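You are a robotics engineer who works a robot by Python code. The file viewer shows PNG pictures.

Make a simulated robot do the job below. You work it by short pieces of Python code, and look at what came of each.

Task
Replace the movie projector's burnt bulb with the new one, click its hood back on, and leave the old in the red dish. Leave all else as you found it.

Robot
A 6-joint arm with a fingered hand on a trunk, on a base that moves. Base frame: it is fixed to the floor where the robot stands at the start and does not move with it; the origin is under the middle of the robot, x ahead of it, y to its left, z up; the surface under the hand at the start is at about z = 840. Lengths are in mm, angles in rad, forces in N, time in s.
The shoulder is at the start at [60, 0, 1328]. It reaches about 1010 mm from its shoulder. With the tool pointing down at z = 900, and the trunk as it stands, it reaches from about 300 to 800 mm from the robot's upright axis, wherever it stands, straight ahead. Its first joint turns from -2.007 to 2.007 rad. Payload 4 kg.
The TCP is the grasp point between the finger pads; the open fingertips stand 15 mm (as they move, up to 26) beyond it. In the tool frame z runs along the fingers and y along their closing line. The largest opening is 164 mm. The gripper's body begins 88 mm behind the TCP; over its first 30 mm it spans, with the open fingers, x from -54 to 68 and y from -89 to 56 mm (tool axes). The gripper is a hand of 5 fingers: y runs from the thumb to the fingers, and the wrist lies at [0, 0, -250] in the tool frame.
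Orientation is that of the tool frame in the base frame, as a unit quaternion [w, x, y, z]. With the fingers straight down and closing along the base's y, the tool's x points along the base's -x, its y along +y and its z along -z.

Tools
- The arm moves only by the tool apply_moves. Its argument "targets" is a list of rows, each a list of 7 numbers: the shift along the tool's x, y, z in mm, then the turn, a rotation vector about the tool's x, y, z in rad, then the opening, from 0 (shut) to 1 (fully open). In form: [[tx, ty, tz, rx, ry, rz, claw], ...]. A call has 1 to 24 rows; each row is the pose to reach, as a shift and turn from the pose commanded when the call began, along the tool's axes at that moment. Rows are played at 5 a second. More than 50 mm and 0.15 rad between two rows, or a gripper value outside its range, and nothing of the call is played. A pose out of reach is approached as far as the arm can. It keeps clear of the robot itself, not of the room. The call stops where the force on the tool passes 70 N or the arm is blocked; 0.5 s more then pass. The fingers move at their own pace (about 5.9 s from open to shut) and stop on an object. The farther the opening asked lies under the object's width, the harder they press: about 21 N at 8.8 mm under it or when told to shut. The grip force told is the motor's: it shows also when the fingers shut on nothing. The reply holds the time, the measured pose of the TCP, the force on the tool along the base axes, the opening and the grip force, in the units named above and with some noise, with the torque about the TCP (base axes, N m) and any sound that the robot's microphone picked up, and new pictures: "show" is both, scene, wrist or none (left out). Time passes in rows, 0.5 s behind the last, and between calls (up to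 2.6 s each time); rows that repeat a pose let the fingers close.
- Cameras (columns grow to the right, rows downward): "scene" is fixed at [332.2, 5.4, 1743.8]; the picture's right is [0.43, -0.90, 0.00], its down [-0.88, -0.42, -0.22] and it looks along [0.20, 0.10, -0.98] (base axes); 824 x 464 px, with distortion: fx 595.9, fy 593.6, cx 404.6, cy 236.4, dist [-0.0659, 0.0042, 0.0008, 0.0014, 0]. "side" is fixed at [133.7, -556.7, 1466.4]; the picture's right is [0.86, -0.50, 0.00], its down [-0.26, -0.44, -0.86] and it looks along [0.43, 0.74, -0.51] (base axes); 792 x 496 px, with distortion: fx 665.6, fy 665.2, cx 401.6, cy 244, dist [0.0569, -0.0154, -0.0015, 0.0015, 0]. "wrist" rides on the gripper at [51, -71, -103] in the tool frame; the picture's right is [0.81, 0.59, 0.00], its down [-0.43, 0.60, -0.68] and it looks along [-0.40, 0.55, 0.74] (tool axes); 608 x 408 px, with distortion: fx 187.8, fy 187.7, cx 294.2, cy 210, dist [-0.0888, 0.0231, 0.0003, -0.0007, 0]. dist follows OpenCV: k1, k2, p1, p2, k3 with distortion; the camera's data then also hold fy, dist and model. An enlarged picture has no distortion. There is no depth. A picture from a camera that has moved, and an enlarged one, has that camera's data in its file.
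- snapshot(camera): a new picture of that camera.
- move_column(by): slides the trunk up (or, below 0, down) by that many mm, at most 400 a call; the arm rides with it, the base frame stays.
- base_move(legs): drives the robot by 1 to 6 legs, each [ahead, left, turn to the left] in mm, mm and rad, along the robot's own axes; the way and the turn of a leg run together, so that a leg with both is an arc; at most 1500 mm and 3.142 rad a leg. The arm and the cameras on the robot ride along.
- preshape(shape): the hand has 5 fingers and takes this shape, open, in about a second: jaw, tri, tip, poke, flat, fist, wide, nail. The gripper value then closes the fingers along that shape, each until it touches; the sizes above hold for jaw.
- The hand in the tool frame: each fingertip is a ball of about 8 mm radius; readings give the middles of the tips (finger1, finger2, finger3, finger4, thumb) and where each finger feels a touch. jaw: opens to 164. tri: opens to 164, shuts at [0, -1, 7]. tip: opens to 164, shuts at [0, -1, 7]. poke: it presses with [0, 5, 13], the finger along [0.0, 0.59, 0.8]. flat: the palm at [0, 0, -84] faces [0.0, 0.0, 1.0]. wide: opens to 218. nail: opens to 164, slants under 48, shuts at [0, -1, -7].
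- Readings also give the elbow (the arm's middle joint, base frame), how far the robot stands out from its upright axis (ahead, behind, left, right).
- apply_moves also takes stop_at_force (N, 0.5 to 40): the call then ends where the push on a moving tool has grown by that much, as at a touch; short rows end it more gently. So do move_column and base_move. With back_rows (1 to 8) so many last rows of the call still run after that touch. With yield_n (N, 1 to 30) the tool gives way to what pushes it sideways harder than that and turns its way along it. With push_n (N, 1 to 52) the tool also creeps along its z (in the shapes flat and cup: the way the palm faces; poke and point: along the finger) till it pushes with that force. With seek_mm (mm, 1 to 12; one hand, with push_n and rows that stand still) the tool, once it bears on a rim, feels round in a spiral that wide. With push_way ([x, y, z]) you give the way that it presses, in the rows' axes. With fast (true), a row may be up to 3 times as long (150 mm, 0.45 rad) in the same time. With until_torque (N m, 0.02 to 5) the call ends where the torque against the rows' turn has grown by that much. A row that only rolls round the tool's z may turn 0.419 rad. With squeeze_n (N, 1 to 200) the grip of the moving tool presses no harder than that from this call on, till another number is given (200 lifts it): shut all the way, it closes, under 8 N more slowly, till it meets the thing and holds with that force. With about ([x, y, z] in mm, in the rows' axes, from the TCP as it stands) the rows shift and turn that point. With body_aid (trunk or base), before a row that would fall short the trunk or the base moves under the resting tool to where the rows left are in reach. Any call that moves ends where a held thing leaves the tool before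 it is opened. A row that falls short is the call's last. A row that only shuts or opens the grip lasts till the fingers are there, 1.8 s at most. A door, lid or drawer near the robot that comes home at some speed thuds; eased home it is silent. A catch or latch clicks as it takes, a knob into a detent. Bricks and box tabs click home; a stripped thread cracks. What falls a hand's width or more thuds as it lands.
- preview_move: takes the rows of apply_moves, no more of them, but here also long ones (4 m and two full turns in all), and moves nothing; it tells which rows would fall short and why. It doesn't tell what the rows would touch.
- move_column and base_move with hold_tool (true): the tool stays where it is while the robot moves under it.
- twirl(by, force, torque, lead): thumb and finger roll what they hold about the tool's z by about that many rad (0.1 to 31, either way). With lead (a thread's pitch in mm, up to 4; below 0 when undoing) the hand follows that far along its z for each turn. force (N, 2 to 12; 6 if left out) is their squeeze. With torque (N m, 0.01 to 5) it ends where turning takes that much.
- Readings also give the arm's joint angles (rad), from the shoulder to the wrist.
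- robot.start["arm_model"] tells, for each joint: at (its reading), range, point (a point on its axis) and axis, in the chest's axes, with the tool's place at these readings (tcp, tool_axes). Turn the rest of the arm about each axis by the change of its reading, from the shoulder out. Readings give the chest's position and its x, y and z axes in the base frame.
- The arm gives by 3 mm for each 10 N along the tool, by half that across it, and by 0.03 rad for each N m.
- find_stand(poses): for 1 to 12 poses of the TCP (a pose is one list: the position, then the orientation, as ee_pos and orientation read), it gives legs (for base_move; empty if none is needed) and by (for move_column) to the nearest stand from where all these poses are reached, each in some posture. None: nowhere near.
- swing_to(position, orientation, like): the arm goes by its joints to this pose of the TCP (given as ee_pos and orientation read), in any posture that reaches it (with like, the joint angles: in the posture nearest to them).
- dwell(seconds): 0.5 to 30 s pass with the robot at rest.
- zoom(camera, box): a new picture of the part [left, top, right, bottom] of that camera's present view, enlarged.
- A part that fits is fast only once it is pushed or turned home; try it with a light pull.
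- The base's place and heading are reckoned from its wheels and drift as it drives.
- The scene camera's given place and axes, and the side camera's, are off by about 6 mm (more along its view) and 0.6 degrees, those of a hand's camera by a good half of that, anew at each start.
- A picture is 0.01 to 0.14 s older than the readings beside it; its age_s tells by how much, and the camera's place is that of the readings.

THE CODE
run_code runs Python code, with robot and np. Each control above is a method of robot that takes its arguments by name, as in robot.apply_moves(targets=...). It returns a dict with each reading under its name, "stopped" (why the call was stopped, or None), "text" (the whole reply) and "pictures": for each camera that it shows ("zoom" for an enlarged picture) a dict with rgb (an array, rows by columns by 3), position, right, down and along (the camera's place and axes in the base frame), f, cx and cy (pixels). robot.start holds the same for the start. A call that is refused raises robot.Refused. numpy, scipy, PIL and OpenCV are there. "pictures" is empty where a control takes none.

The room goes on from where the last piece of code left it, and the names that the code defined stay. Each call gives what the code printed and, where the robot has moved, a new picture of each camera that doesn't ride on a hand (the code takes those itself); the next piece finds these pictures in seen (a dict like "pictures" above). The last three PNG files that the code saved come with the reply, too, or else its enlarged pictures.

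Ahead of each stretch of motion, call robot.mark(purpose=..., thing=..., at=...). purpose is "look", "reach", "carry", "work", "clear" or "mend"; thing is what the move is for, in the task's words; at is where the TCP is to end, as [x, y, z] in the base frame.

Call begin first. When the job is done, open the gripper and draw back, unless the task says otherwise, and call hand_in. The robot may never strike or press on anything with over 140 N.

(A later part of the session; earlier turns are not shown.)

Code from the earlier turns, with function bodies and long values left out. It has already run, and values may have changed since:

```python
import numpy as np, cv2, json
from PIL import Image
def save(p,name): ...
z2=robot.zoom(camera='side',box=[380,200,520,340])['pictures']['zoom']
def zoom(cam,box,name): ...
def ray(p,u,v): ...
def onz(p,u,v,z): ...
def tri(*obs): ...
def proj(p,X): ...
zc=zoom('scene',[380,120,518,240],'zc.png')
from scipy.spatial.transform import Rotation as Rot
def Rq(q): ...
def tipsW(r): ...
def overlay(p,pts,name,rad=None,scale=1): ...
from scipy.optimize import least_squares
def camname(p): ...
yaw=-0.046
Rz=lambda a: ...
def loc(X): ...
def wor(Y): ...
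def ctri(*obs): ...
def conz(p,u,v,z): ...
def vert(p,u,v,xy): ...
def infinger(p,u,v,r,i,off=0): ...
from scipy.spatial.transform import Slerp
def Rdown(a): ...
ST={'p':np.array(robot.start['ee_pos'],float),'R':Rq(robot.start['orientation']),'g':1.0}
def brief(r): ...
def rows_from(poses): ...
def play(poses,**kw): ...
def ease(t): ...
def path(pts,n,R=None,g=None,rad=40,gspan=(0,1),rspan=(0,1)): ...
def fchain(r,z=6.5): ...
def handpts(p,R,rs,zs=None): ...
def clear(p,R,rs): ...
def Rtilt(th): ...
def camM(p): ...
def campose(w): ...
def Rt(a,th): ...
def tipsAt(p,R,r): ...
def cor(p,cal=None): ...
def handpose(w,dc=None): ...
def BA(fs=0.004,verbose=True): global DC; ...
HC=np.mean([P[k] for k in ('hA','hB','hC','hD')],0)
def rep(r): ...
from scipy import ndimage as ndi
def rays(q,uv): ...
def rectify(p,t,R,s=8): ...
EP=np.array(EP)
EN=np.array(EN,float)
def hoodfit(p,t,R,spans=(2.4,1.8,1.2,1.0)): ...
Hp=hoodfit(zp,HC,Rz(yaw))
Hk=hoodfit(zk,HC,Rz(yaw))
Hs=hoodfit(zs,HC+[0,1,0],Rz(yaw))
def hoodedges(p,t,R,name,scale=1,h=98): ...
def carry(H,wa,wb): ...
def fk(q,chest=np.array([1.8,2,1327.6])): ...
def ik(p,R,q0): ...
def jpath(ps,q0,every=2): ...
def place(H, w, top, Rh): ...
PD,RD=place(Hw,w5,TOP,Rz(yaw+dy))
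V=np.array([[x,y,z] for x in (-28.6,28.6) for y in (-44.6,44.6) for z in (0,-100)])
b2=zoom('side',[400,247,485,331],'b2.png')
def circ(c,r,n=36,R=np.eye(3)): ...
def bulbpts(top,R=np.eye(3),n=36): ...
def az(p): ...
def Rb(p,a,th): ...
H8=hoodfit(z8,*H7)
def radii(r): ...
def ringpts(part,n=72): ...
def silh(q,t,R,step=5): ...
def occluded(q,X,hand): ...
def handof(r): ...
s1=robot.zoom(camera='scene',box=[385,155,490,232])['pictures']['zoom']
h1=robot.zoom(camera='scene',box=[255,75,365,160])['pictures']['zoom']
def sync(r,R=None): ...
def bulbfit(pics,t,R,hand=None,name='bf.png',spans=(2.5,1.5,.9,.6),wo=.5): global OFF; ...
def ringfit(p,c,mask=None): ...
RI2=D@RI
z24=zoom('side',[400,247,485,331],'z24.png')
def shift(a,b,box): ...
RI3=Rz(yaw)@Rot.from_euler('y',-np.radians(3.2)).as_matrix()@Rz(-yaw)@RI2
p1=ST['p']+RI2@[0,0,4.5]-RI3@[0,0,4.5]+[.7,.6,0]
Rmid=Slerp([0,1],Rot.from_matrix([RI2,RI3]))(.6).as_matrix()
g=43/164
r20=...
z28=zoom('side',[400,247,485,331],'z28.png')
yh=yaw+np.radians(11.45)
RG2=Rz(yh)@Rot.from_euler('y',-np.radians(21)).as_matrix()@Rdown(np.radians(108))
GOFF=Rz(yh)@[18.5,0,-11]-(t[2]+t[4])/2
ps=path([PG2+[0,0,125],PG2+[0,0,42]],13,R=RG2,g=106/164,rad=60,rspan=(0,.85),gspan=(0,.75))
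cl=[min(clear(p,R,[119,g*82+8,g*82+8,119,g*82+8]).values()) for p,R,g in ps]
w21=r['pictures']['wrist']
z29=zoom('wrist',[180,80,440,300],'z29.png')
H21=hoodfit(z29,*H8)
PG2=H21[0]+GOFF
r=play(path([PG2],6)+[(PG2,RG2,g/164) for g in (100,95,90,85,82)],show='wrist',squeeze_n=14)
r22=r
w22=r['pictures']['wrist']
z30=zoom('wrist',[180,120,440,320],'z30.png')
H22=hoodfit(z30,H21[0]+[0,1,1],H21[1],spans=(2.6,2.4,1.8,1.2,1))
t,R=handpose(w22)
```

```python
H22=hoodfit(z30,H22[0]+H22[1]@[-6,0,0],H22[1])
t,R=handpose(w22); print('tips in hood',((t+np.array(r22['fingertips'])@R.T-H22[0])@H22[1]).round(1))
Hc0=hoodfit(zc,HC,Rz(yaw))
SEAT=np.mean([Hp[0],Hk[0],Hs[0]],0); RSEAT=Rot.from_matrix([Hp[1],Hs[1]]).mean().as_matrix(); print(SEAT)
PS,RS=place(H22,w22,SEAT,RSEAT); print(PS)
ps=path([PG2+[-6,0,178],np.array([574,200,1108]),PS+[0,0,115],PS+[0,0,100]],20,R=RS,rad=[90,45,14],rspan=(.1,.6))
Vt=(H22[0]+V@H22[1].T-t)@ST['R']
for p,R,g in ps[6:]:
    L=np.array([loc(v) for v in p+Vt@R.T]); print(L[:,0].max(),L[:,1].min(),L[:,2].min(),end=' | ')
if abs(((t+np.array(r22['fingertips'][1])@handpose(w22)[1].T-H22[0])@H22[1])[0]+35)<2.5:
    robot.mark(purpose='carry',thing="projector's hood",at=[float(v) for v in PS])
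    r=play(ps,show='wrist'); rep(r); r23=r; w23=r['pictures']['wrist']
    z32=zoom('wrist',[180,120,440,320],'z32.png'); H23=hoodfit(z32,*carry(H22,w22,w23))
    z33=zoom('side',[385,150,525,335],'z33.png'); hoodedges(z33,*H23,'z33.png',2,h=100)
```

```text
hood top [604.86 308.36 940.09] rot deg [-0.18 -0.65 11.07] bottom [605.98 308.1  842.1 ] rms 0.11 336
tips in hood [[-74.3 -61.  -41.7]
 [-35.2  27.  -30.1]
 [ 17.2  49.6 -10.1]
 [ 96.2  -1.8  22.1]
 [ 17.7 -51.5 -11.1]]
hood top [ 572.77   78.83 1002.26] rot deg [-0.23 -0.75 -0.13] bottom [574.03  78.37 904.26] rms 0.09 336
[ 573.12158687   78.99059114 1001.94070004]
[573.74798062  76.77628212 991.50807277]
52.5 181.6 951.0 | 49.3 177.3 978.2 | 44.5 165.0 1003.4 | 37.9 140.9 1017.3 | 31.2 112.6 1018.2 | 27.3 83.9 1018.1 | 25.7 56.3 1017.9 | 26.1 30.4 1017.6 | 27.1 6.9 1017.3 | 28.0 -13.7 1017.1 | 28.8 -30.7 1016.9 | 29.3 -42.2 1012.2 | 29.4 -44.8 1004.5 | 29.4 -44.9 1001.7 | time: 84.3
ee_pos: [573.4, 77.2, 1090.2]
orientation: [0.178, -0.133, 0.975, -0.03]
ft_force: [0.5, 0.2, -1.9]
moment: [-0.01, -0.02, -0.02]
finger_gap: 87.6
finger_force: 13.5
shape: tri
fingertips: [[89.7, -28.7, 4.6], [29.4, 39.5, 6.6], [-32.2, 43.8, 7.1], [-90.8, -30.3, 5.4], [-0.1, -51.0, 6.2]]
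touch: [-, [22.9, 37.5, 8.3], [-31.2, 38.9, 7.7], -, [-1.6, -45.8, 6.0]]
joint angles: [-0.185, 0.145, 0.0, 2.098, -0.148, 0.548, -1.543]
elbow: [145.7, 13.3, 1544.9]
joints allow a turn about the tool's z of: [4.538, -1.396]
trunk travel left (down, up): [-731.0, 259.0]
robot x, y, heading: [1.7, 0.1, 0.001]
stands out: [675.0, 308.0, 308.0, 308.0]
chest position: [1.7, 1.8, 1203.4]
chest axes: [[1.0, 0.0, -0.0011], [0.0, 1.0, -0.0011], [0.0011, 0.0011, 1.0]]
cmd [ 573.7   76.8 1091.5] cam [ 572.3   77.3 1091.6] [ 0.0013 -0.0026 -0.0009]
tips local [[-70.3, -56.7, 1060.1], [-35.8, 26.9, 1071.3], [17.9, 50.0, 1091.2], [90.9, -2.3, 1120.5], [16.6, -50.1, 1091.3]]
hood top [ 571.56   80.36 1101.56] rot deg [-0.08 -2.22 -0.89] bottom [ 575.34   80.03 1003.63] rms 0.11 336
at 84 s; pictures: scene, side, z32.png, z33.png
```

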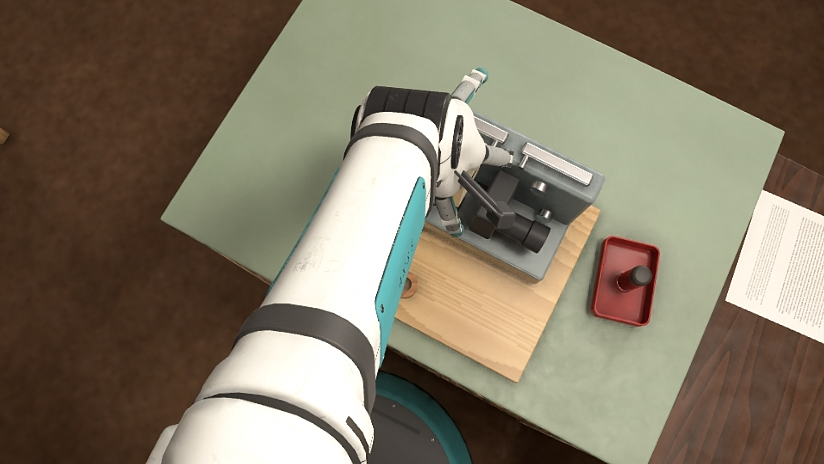

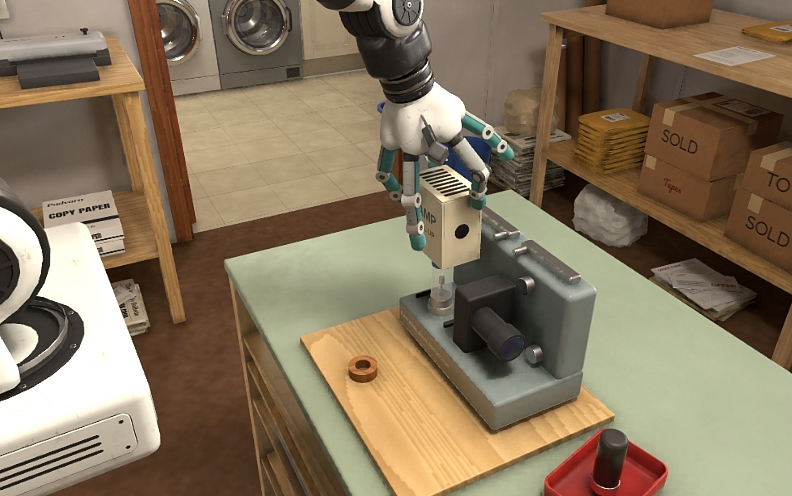

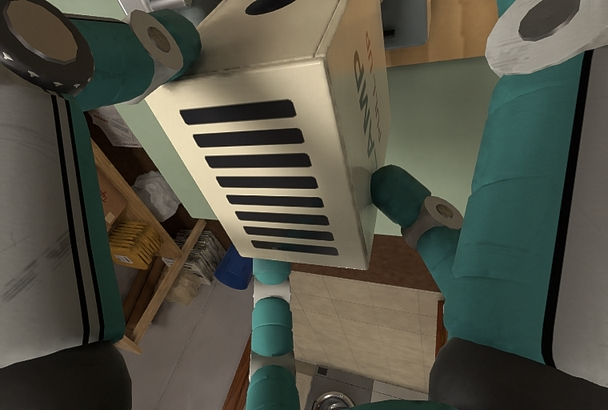

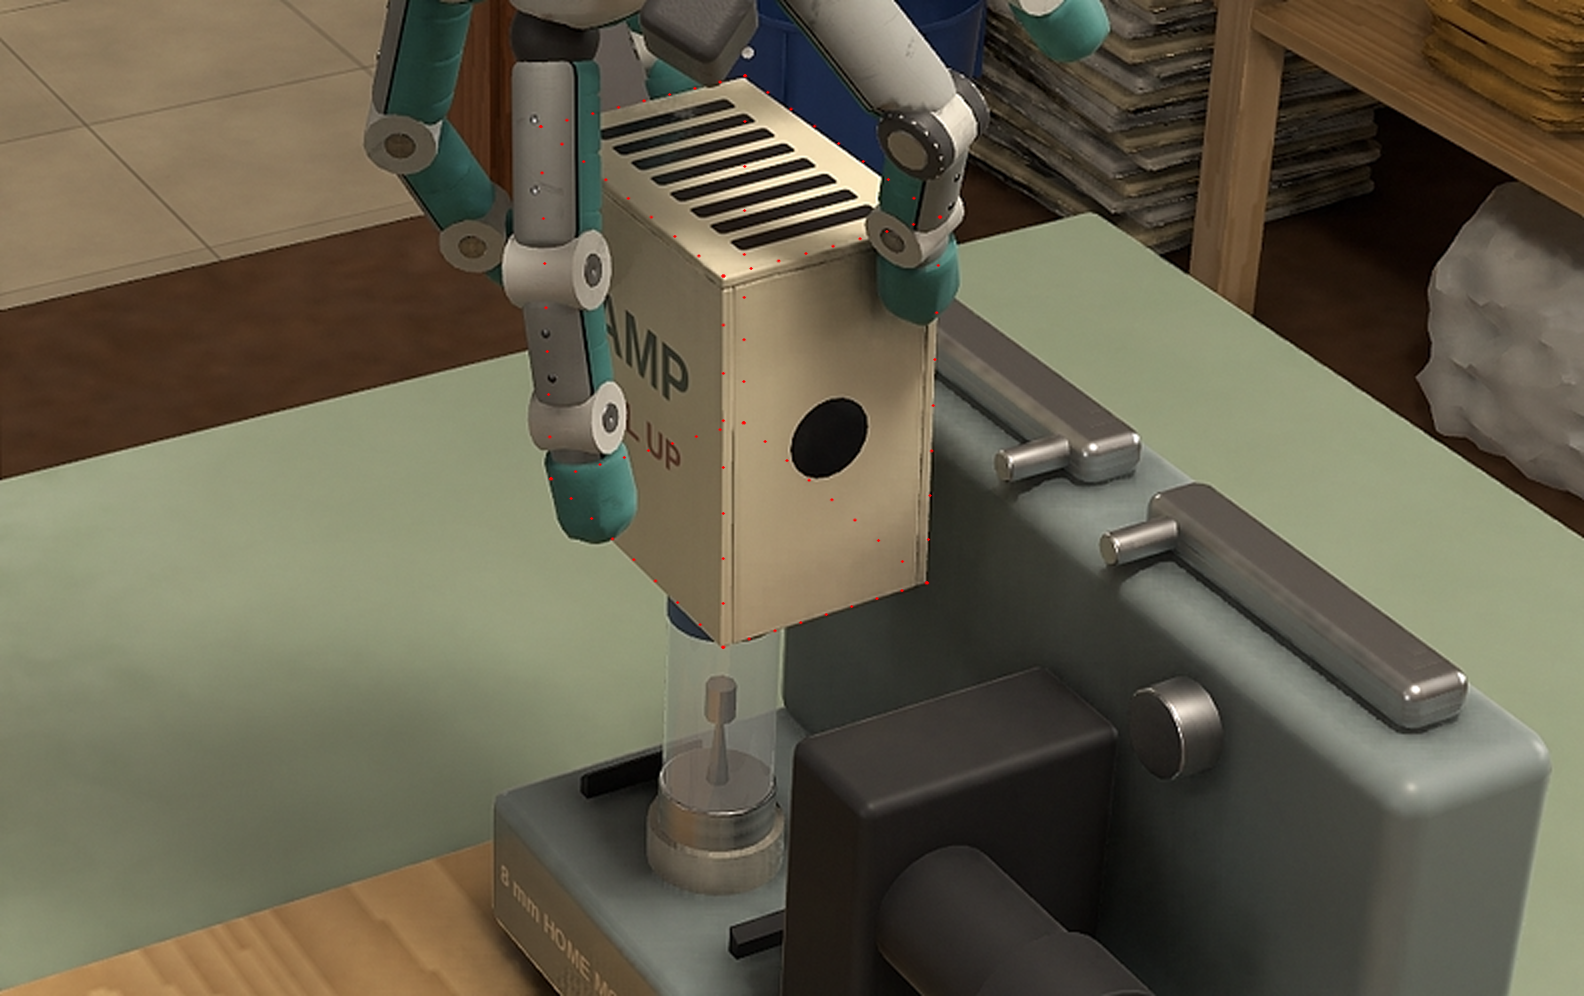

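```python
ST['p']=handpose(w23)[0]
PS,RS=place(H23,w23,SEAT,RSEAT); print(PS)
robot.mark(purpose='carry',thing="projector's hood",at=[float(v) for v in PS])
r=play(path([PS+[0,0,88],PS+[0,0,22]],10,R=RS,rad=5,rspan=(0,.3)),squeeze_n=11,stop_at_force=5,show='wrist'); rep(r); r24=r; w24=r['pictures']['wrist']
z34=zoom('wrist',[180,120,440,320],'z34.png'); H24=hoodfit(z34,*carry(H23,w23,w24))
z35=zoom('side',[380,200,520,340],'z35.png'); hoodedges(z35,*H24,'z35.png',2,h=100)
z36=zoom('wrist',[280,70,400,200],'z36.png')
```

```text
[573.56897674  75.90494833 992.00465243]
time: 87.9
ee_pos: [573.7, 76.6, 1011.9]
orientation: [0.159, -0.137, 0.977, -0.028]
ft_force: [-0.6, 0.1, -0.9]
moment: [0.07, -0.01, 0.01]
finger_gap: 87.0
finger_force: 11.5
shape: tri
fingertips: [[89.7, -28.7, 4.6], [28.5, 41.4, 5.6], [-32.9, 44.0, 7.5], [-90.8, -30.3, 5.4], [0.2, -51.1, 7.2]]
touch: [-, [23.2, 39.6, 8.3], [-30.5, 39.9, 6.8], -, [-2.3, -45.3, 6.9]]
joint angles: [-0.178, 0.304, 0.0, 2.114, -0.169, 0.408, -1.527]
elbow: [200.5, 22.1, 1529.3]
joints allow a turn about the tool's z of: [4.538, -1.396]
trunk travel left (down, up): [-731.0, 259.0]
robot x, y, heading: [1.7, 0.1, 0.001]
stands out: [678.0, 308.0, 308.0, 308.0]
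chest position: [2.0, 1.8, 1203.4]
chest axes: [[1.0, 0.0, -0.0014], [0.0, 1.0, -0.0011], [0.0014, 0.0011, 1.0]]
cmd [ 573.6   75.9 1014. ] cam [ 574.9   76.6 1013.8] [-0.0009  0.001  -0.0022]
tips local [[-68.2, -58.0, 985.1], [-34.3, 28.0, 995.7], [20.6, 50.1, 1012.2], [94.5, -1.8, 1039.2], [19.7, -50.6, 1012.0]]
hood top [ 574.8    80.2  1023.33] rot deg [-0.14  0.08 -0.6 ] bottom [574.65  79.97 925.33] rms 0.11 336
at 88 s; pictures: scene, side, z34.png, z35.png, z36.png
```

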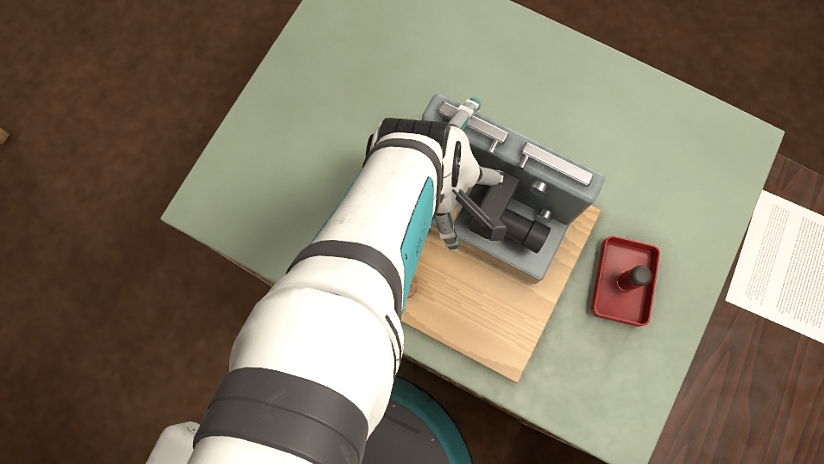

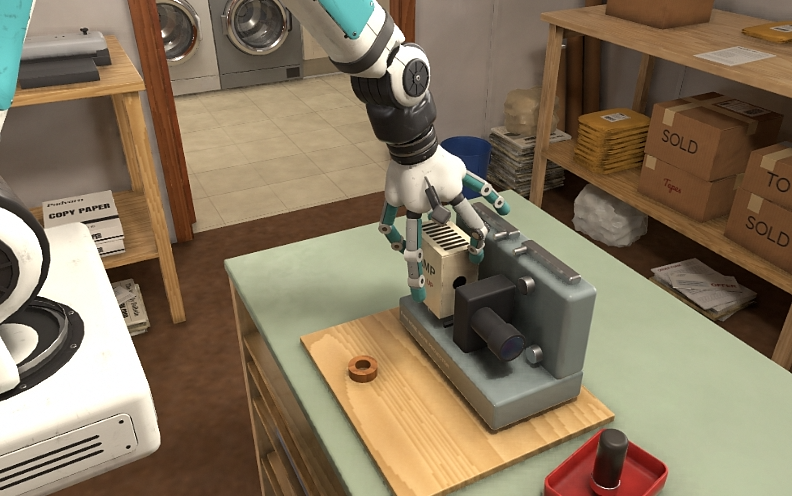

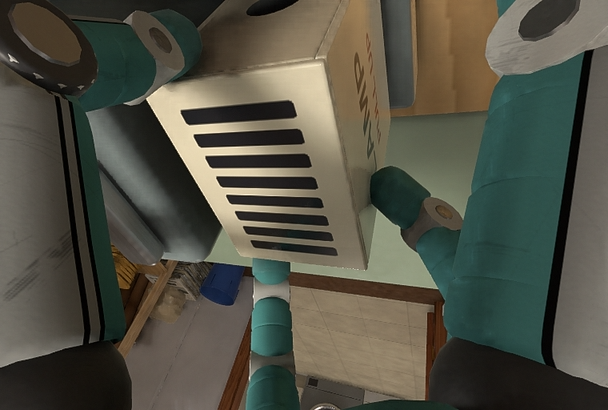

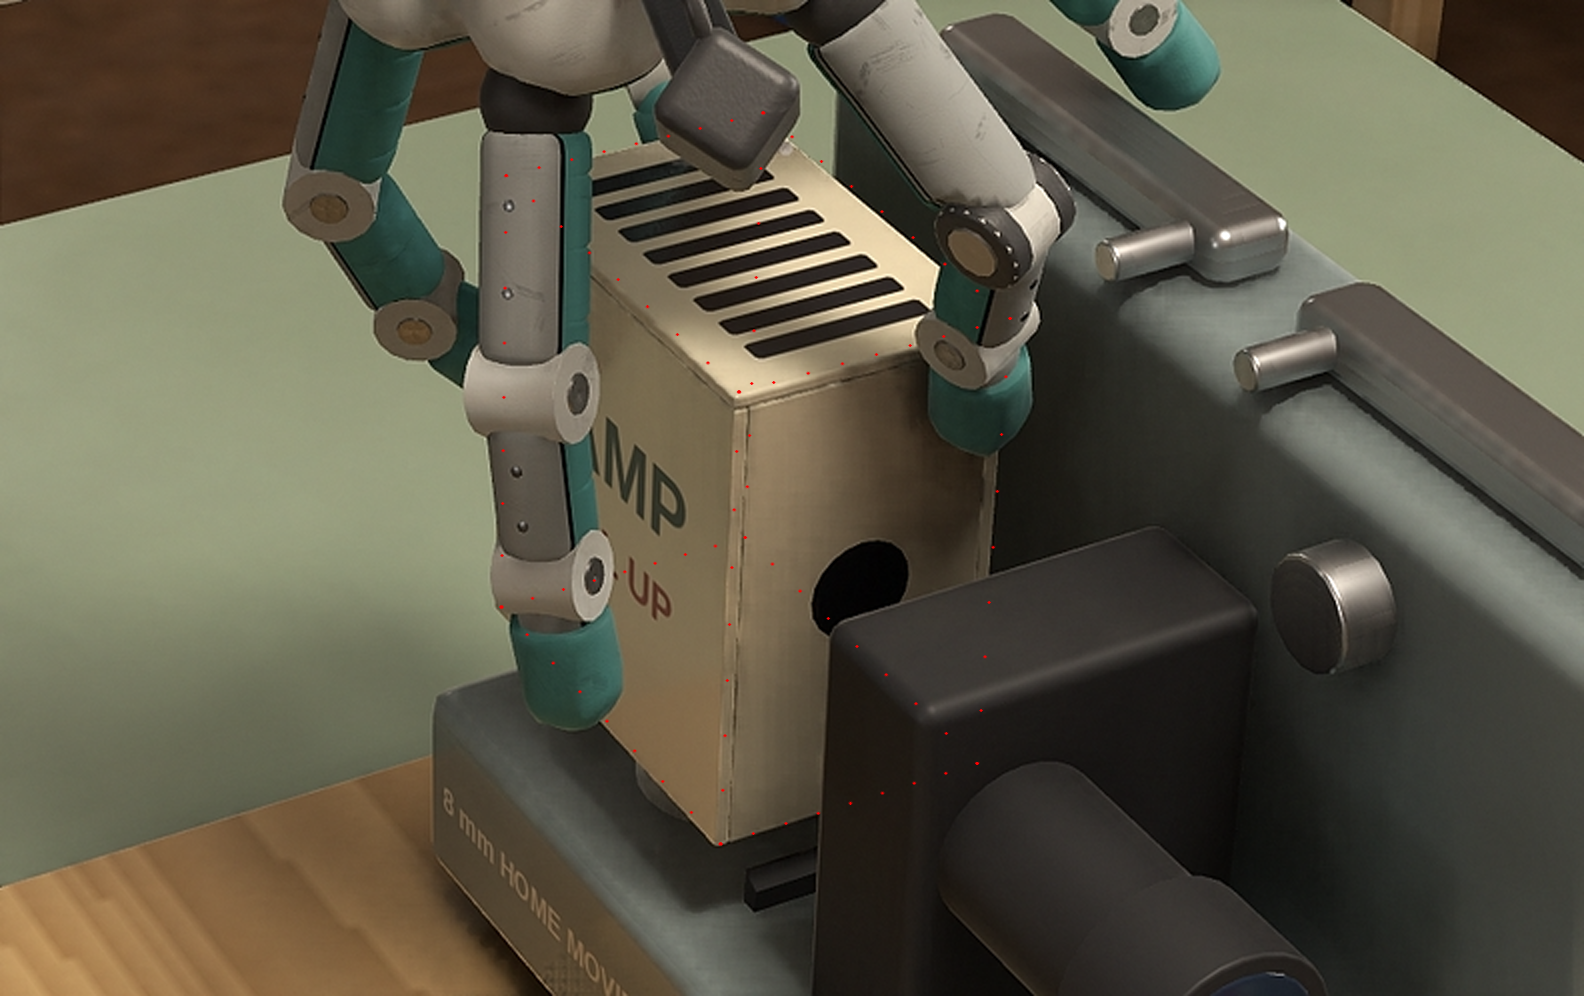

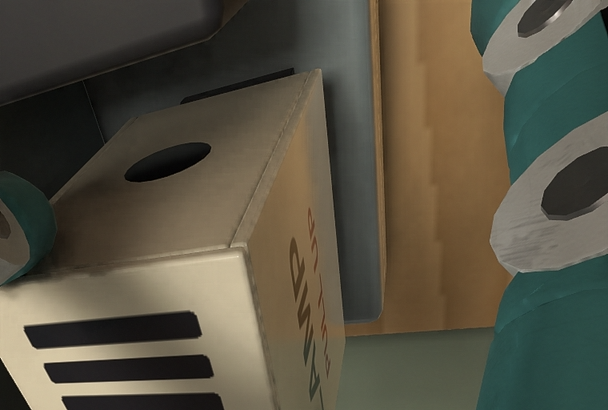

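```python
Hs0=hoodfit(z2,SEAT,RSEAT)
def slots_side(p,H,sel):
    # 2D image shift of the near slots against their projection
    q=cor(p); g=np.asarray(p['rgb']).astype(float).mean(2); t,R=H; d=np.zeros(3)
    for sp in (2.6,1.8,1.2):
        ss=np.linspace(-sp,sp,41); X=EP[sel][:,None]+ss[None,:,None]*EN[sel][:,None]
        uv=proj(q,t+(X.reshape(-1,3)+d)@R.T); I=ndi.map_coordinates(g,[uv[:,1],uv[:,0]],order=3).reshape(-1,41)
        G=ndi.gaussian_filter1d(I,2,axis=1,order=1,mode='nearest'); W=np.maximum(G-.5*G.max(1,keepdims=True),0); s0=(W*ss).sum(1)/(W.sum(1)+1e-9)
        s=least_squares(lambda x:EN[sel][:,:2]@x[:2]+x[2]-s0,np.zeros(3),loss='cauchy',f_scale=.2); d[:2]+=s.x[:2]
    return t+R@d
sel=(EP[:,1]<0)&(EP[:,0]<16.5)
a0=slots_side(z2,(SEAT,RSEAT),sel); a1=slots_side(z35,(H24[0]+[-1.5,-1.5,0],H24[1]),sel); print(a0,a1)
a1c=a1-(a0-SEAT); ds=a1c-cor(z35)['position']; ds/=np.linalg.norm(ds)
Image.fromarray(cv2.resize(np.clip(np.asarray(z36['rgb'])[50:130,160:340]*2.2,0,255).astype(np.uint8),None,fx=6,fy=6,interpolation=cv2.INTER_CUBIC)).save('o1.png')
RIB=[wor([x,s*y,z]) for x in (-18.6,18.6) for y in (37.7,41.6) for z in (902,908.5) for s in (-1,1)]
p=dict(s1);p['rgb']=np.clip(np.asarray(s1['rgb'])*1.8,0,255); overlay(cor(p),RIB,'o2.png',scale=2)
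print([ (np.round((proj(cor(z36),X)-[160,50]+.5)*6).tolist(),loc(X).tolist()) for X in RIB if loc(X)[1]<-40])
print(loc(cor(z36)['position']))
```

```text
hood top [ 572.21   78.35 1002.83] rot deg [-0.18 -0.22 -0.29] bottom [572.57  78.03 904.83] rms 0.06 336
[ 573.02556815   79.54402904 1001.93854492] [ 573.35633324   79.3488886  1023.33065781]
[([836.0, 68.0], [-18.6, -41.6, 902.0]), ([817.0, 105.0], [-18.6, -41.6, 908.5]), ([152.0, 263.0], [18.6, -41.6, 902.0]), ([119.0, 300.0], [18.6, -41.6, 908.5])]
[ -52.   -80.9 1100.6]
at 88 s; pictures: o1.png, o2.png
```

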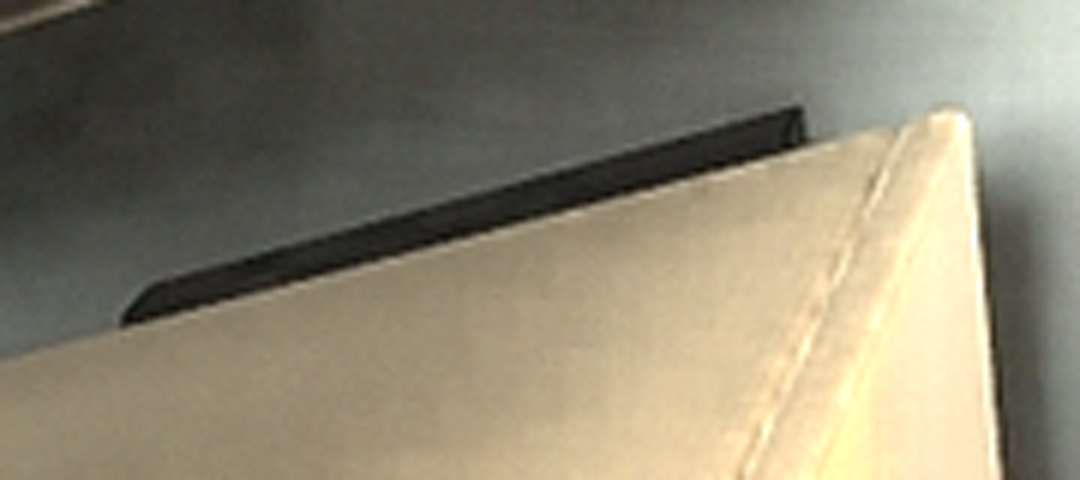

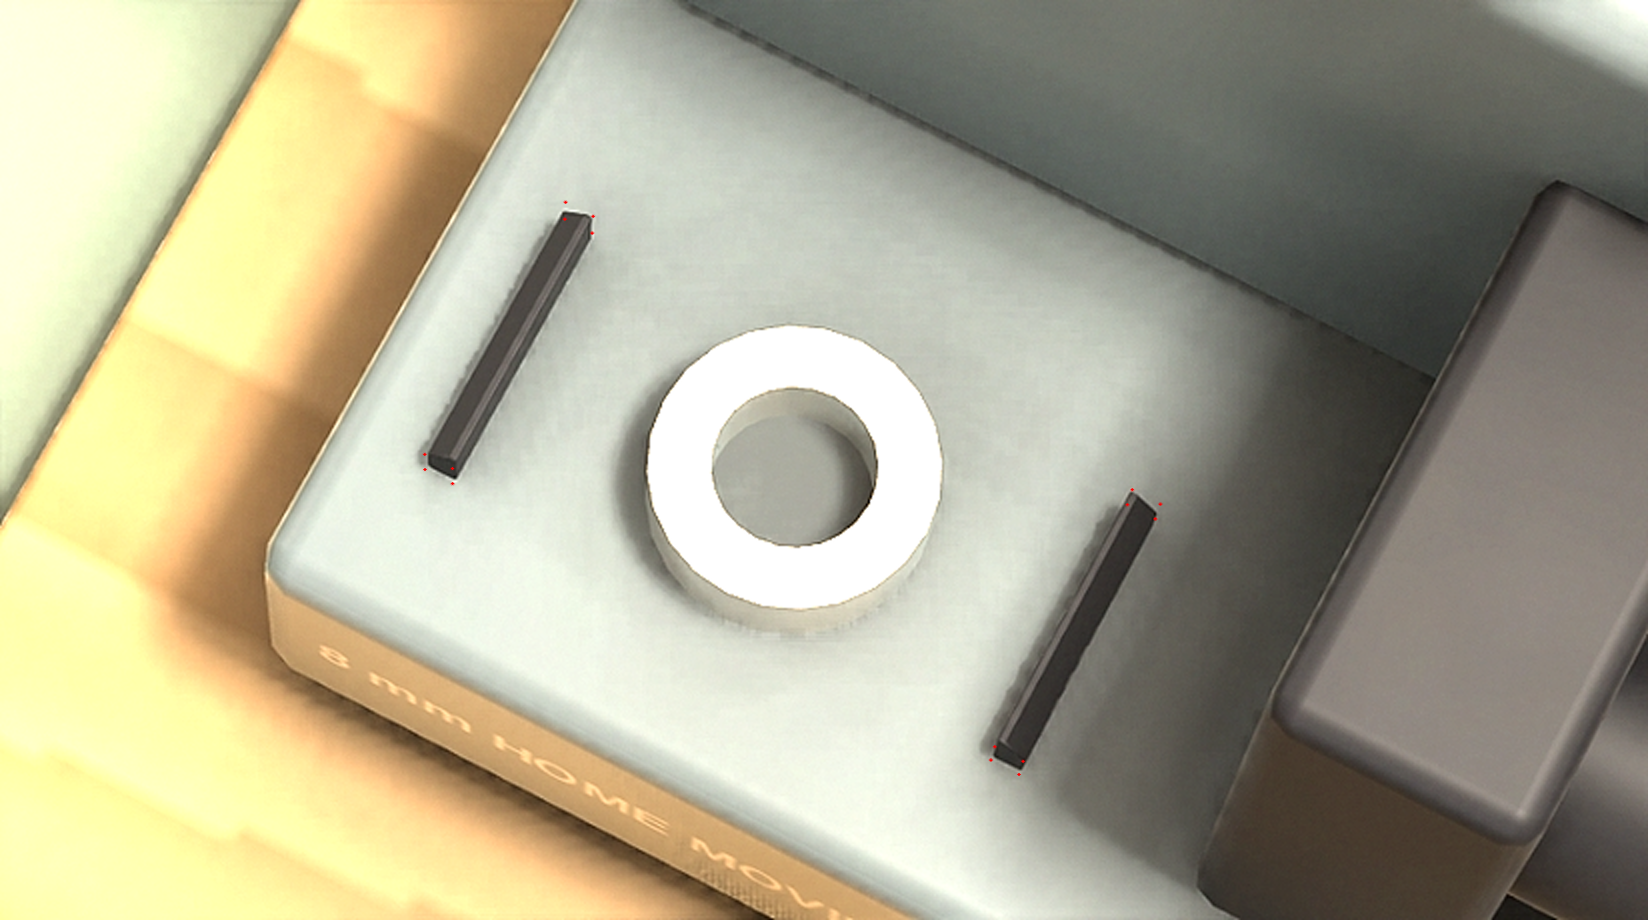

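```python
RS2=Rz(np.radians(.38))@RS; PS2=ST['p']+[-.5,-.2,-21.2]
robot.mark(purpose='work',thing="projector's hood",at=[float(v) for v in PS2])
r=play([(PS2+[0,0,z],RS2,.5) for z in (18,15,12,9.5,7,5,3,1.5,0,-1,-2,-3,-4,-5,-6)],stop_at_force=10,show='wrist'); rep(r); r25=r; w25=r['pictures']['wrist']
z37=zoom('wrist',[180,120,440,320],'z37.png'); H25=hoodfit(z37,*carry(H24,w24,w25))
z38=zoom('side',[380,200,520,340],'z38.png'); hoodedges(z38,HC,Rz(yaw),'z38.png',2,h=100)
print(slots_side(z38,(SEAT,RSEAT),sel)-a0)
```

```text
time: 91.3
ee_pos: [574.1, 75.5, 992.8]
orientation: [0.167, -0.143, 0.975, -0.028]
ft_force: [2.2, -0.7, 3.4]
moment: [-0.01, -0.16, -0.01]
finger_gap: 87.3
finger_force: 10.5
shape: tri
fingertips: [[89.7, -28.7, 4.6], [28.5, 41.4, 5.6], [-32.9, 44.0, 7.5], [-100.9, -33.6, -2.3], [0.2, -51.1, 7.2]]
touch: [-, [23.2, 39.3, 8.0], [-30.4, 38.9, 7.1], [-95.8, -31.7, 0.6], [-2.6, -46.0, 7.2]]
joint angles: [-0.175, 0.34, 0.0, 2.131, -0.192, 0.34, -1.515]
elbow: [211.3, 25.6, 1523.0]
joints allow a turn about the tool's z of: [4.538, -1.396]
trunk travel left (down, up): [-731.0, 259.0]
robot x, y, heading: [1.7, 0.1, 0.001]
stands out: [686.0, 308.0, 308.0, 308.0]
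chest position: [1.7, 1.7, 1203.4]
chest axes: [[1.0, 0.0, -0.0011], [0.0, 1.0, -0.0011], [0.0011, 0.0011, 1.0]]
stopped in row 14: the force on the tool changed by as much as was asked; the commanded pose now lies on the row's line, as far along as the tool got
cmd [574.1  75.5 992.8] cam [573.8  75.8 994. ] [ 0.0005  0.0019 -0.0001]
tips local [[-68.2, -59.6, 964.2], [-35.4, 26.7, 975.5], [19.0, 49.4, 992.8], [100.6, -1.5, 1031.4], [19.3, -51.3, 992.3]]
hood top [ 573.86   79.39 1003.87] rot deg [-0.04  0.01 -0.25] bottom [573.84  79.33 905.87] rms 0.11 336
[1.98477692 1.52969483 0.00342357]
at 91 s; pictures: scene, side, z37.png, z38.png
```

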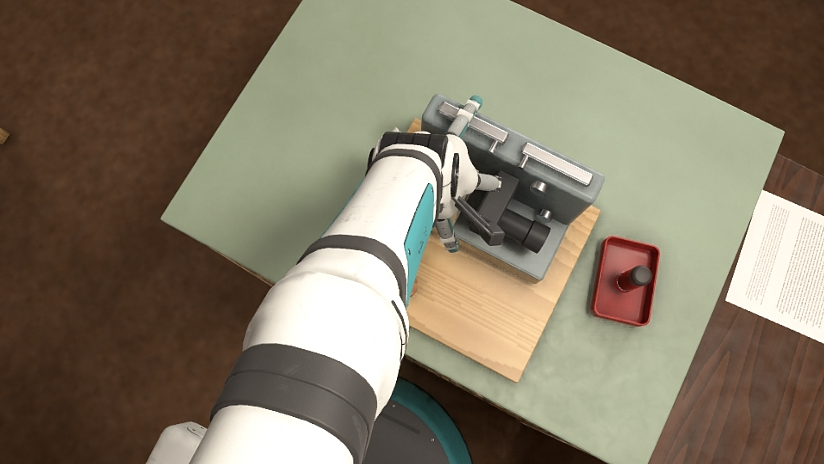

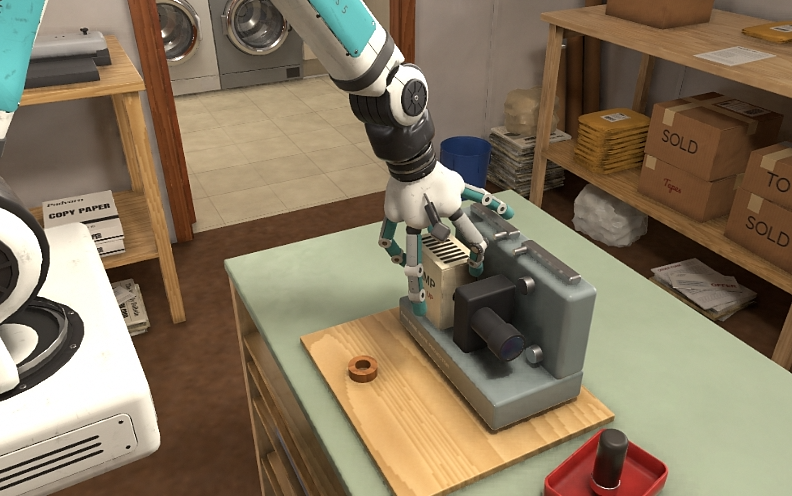

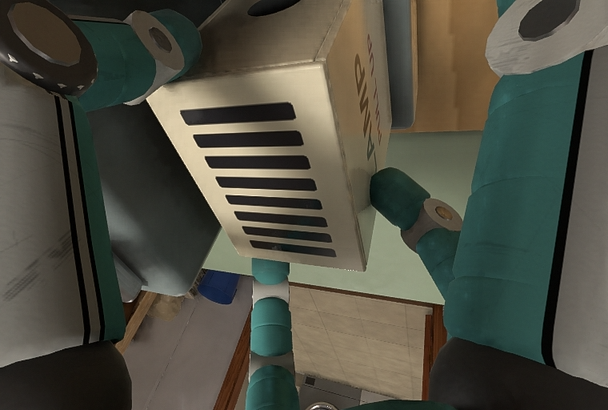

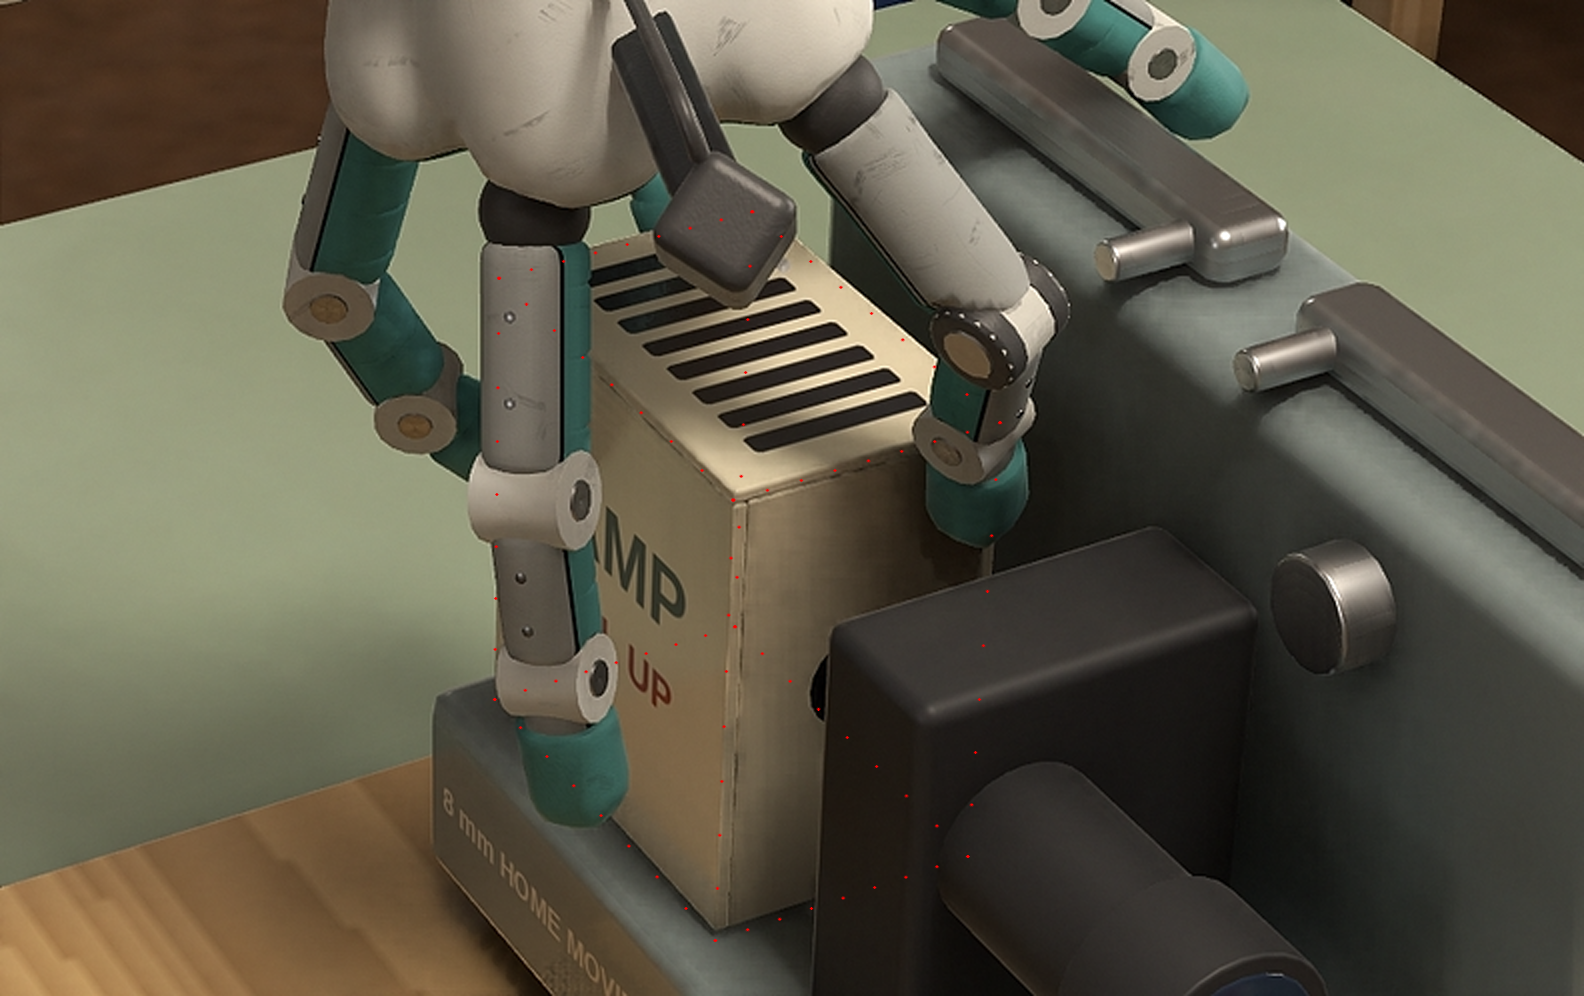

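```python
sync(r25,RS2); p0=ST['p'].copy()
r=play([(p0+[-.8,0,0],RS2,.5)]+[(p0+[-.9,0,-z],RS2,.5) for z in (1,2,3,4,5,6,7,8,9,10,11)],stop_at_force=17,squeeze_n=15,show='wrist'); rep(r); r26=r; w26=r['pictures']['wrist']
z37=zoom('wrist',[180,120,440,320],'z37.png'); H26=hoodfit(z37,*carry(H25,w25,w26))
z38=zoom('side',[380,200,520,340],'z38.png'); hoodedges(z38,HC,Rz(yaw),'z38.png',2,h=100)
print(slots_side(z38,(SEAT,RSEAT),sel)-a0)
```

```text
time: 94.0
ee_pos: [573.3, 75.7, 990.2]
orientation: [0.169, -0.142, 0.975, -0.027]
ft_force: [0.5, -1.5, 17.5]
moment: [0.02, -0.38, -0.05]
finger_gap: 87.9
finger_force: 13.8
shape: tri
fingertips: [[89.7, -28.7, 4.6], [27.2, 39.7, 5.7], [-34.5, 44.8, 6.2], [-104.1, -34.3, -4.0], [-0.1, -51.5, 6.2]]
touch: [-, [21.2, 39.3, 9.0], [-32.5, 38.8, 5.6], [-97.0, -32.3, -2.7], [-1.5, -45.7, 5.6]]
joint angles: [-0.175, 0.349, 0.0, 2.133, -0.194, 0.326, -1.511]
elbow: [215.1, 27.7, 1522.7]
joints allow a turn about the tool's z of: [4.538, -1.396]
trunk travel left (down, up): [-731.0, 259.0]
robot x, y, heading: [1.7, 0.1, 0.001]
stands out: [686.0, 308.0, 308.0, 308.0]
chest position: [-0.0, -0.0, 1203.2]
chest axes: [[1.0, 0.0, 0.0001], [0.0, 1.0, -0.0008], [-0.0001, 0.0008, 1.0]]
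heard: snap
cmd [573.   75.7 982.6] cam [572.   76.2 990.4] [ 0.0042 -0.0186  0.002 ]
tips local [[-70.0, -59.1, 960.0], [-35.5, 26.0, 972.3], [17.9, 51.1, 991.2], [101.0, -1.0, 1031.1], [17.4, -51.2, 989.7]]
hood top [ 572.15   79.78 1002.08] rot deg [-0.17 -0.2  -0.61] bottom [572.48  79.46 904.08] rms 0.11 336
[-0.08351981 -0.00072131 -0.00034588]
at 94 s; pictures: scene, side, z37.png, z38.png
```

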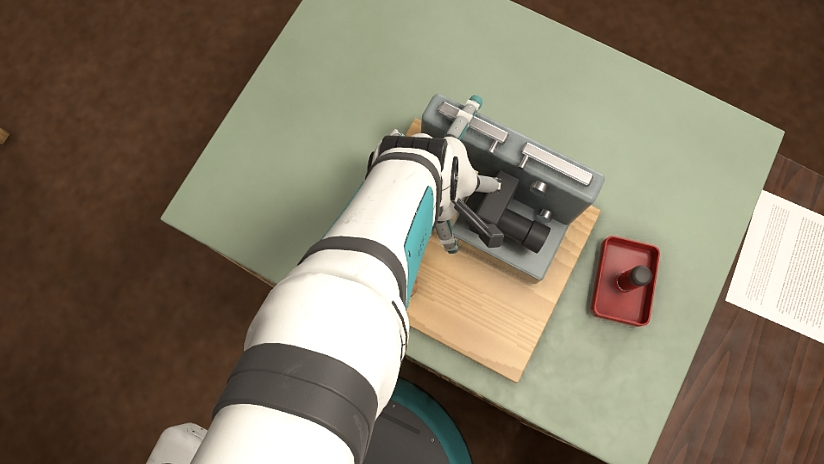

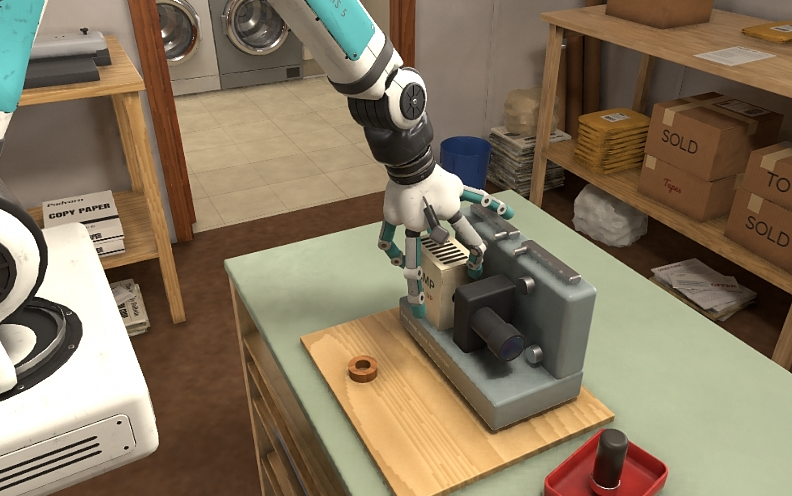

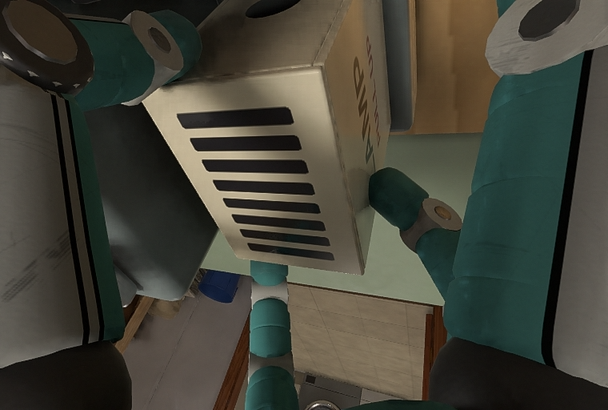

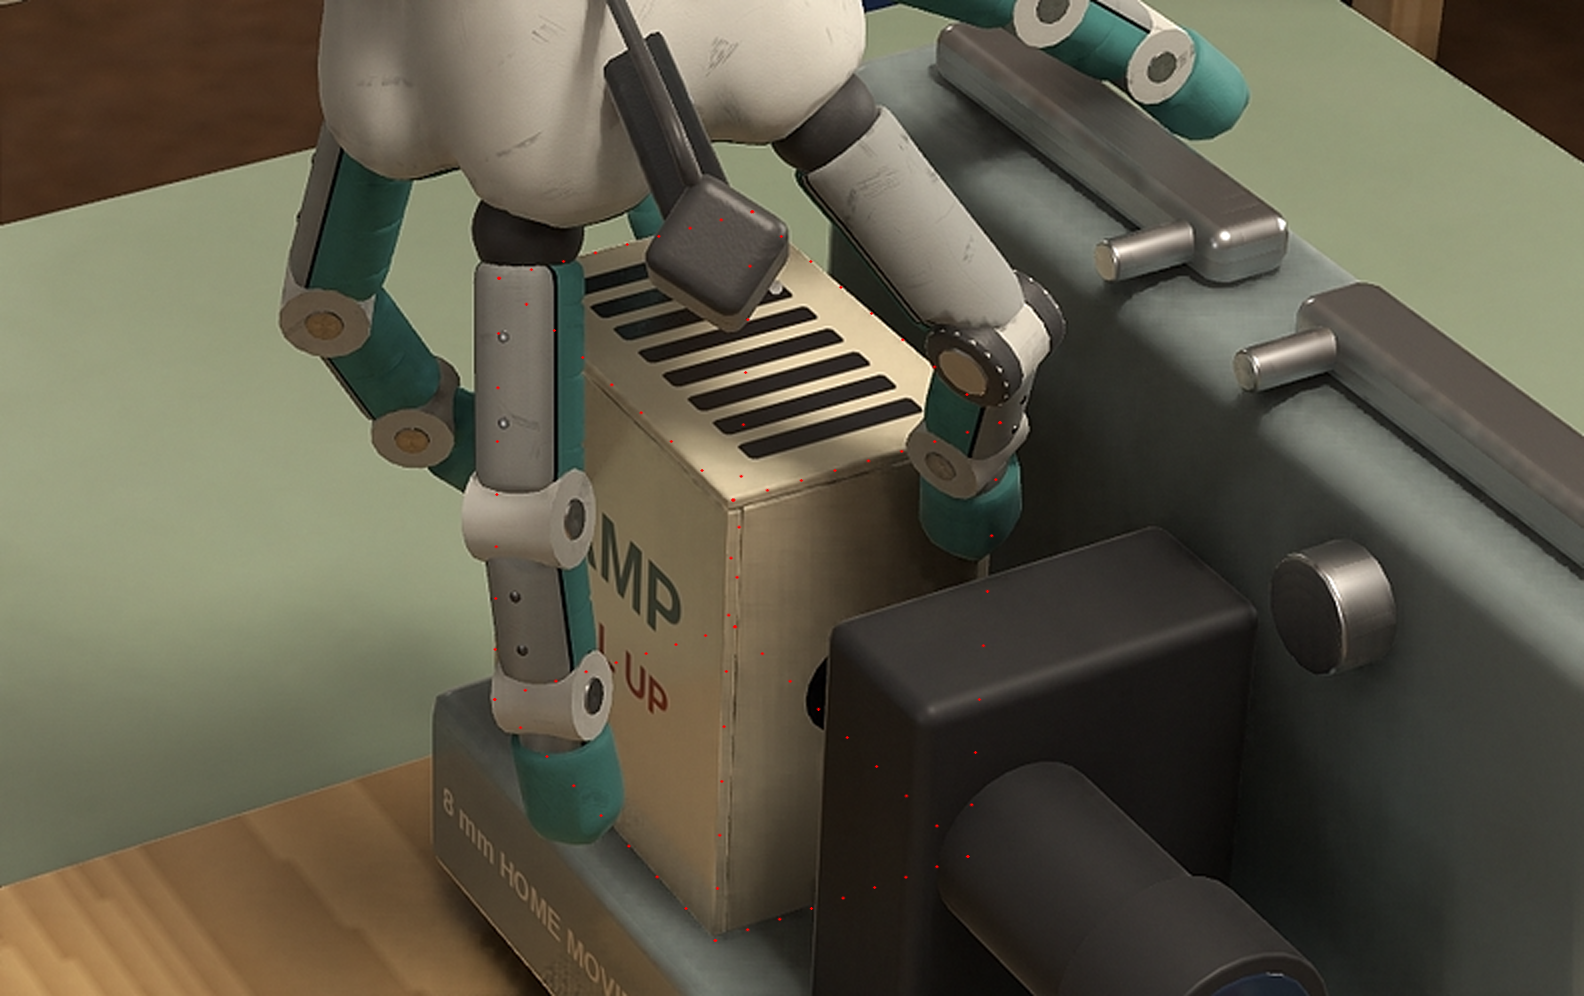

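```python
p0=ST['p'].copy()
robot.mark(purpose='work',thing="projector's hood",at=[float(v) for v in p0+[0,0,8]])
r=play([(p0+[-.1*z,0,z],RS2,.5) for z in (2.5,5,6.5,7.5,8.2,8.2,8.2)],show='wrist'); rep(r); r27=r
z38=zoom('side',[380,200,520,340],'z38.png')
print(slots_side(z38,(SEAT,RSEAT),sel)-a0)
```

```text
time: 95.5
ee_pos: [573.0, 76.3, 990.7]
orientation: [0.165, -0.143, 0.976, -0.027]
ft_force: [4.5, -1.2, 2.4]
mean force: [3.83, -1.75, 2.21]
moment: [-0.11, -0.24, 0.01]
finger_gap: 87.7
finger_force: 12.5
shape: tri
fingertips: [[89.7, -28.7, 4.6], [28.5, 38.8, 5.7], [-34.5, 44.8, 6.2], [-103.4, -34.9, -3.5], [-0.1, -51.5, 6.2]]
touch: [-, [22.3, 37.1, 8.5], [-32.1, 39.1, 5.6], [-97.2, -32.8, -2.5], [-2.3, -46.3, 6.1]]
joint angles: [-0.176, 0.342, 0.0, 2.135, -0.192, 0.339, -1.513]
elbow: [214.4, 28.2, 1520.2]
joints allow a turn about the tool's z of: [4.538, -1.396]
trunk travel left (down, up): [-731.0, 259.0]
robot x, y, heading: [1.8, 0.1, 0.001]
stands out: [686.0, 308.0, 308.0, 308.0]
chest position: [2.5, 1.0, 1201.6]
chest axes: [[1.0, -0.0001, -0.0015], [0.0001, 1.0, -0.0009], [0.0015, 0.0009, 1.0]]
cmd [572.2  75.7 990.8] cam [572.8  76.4 991.8] [ 0.0021 -0.011   0.0017]
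tips local [[-69.4, -58.9, 962.1], [-35.6, 24.9, 973.6], [18.8, 51.3, 992.4], [101.9, -1.5, 1031.2], [18.3, -51.0, 991.1]]
[-0.15156973  0.02766099 -0.00071956]
at 96 s; pictures: scene, side, z38.png
```

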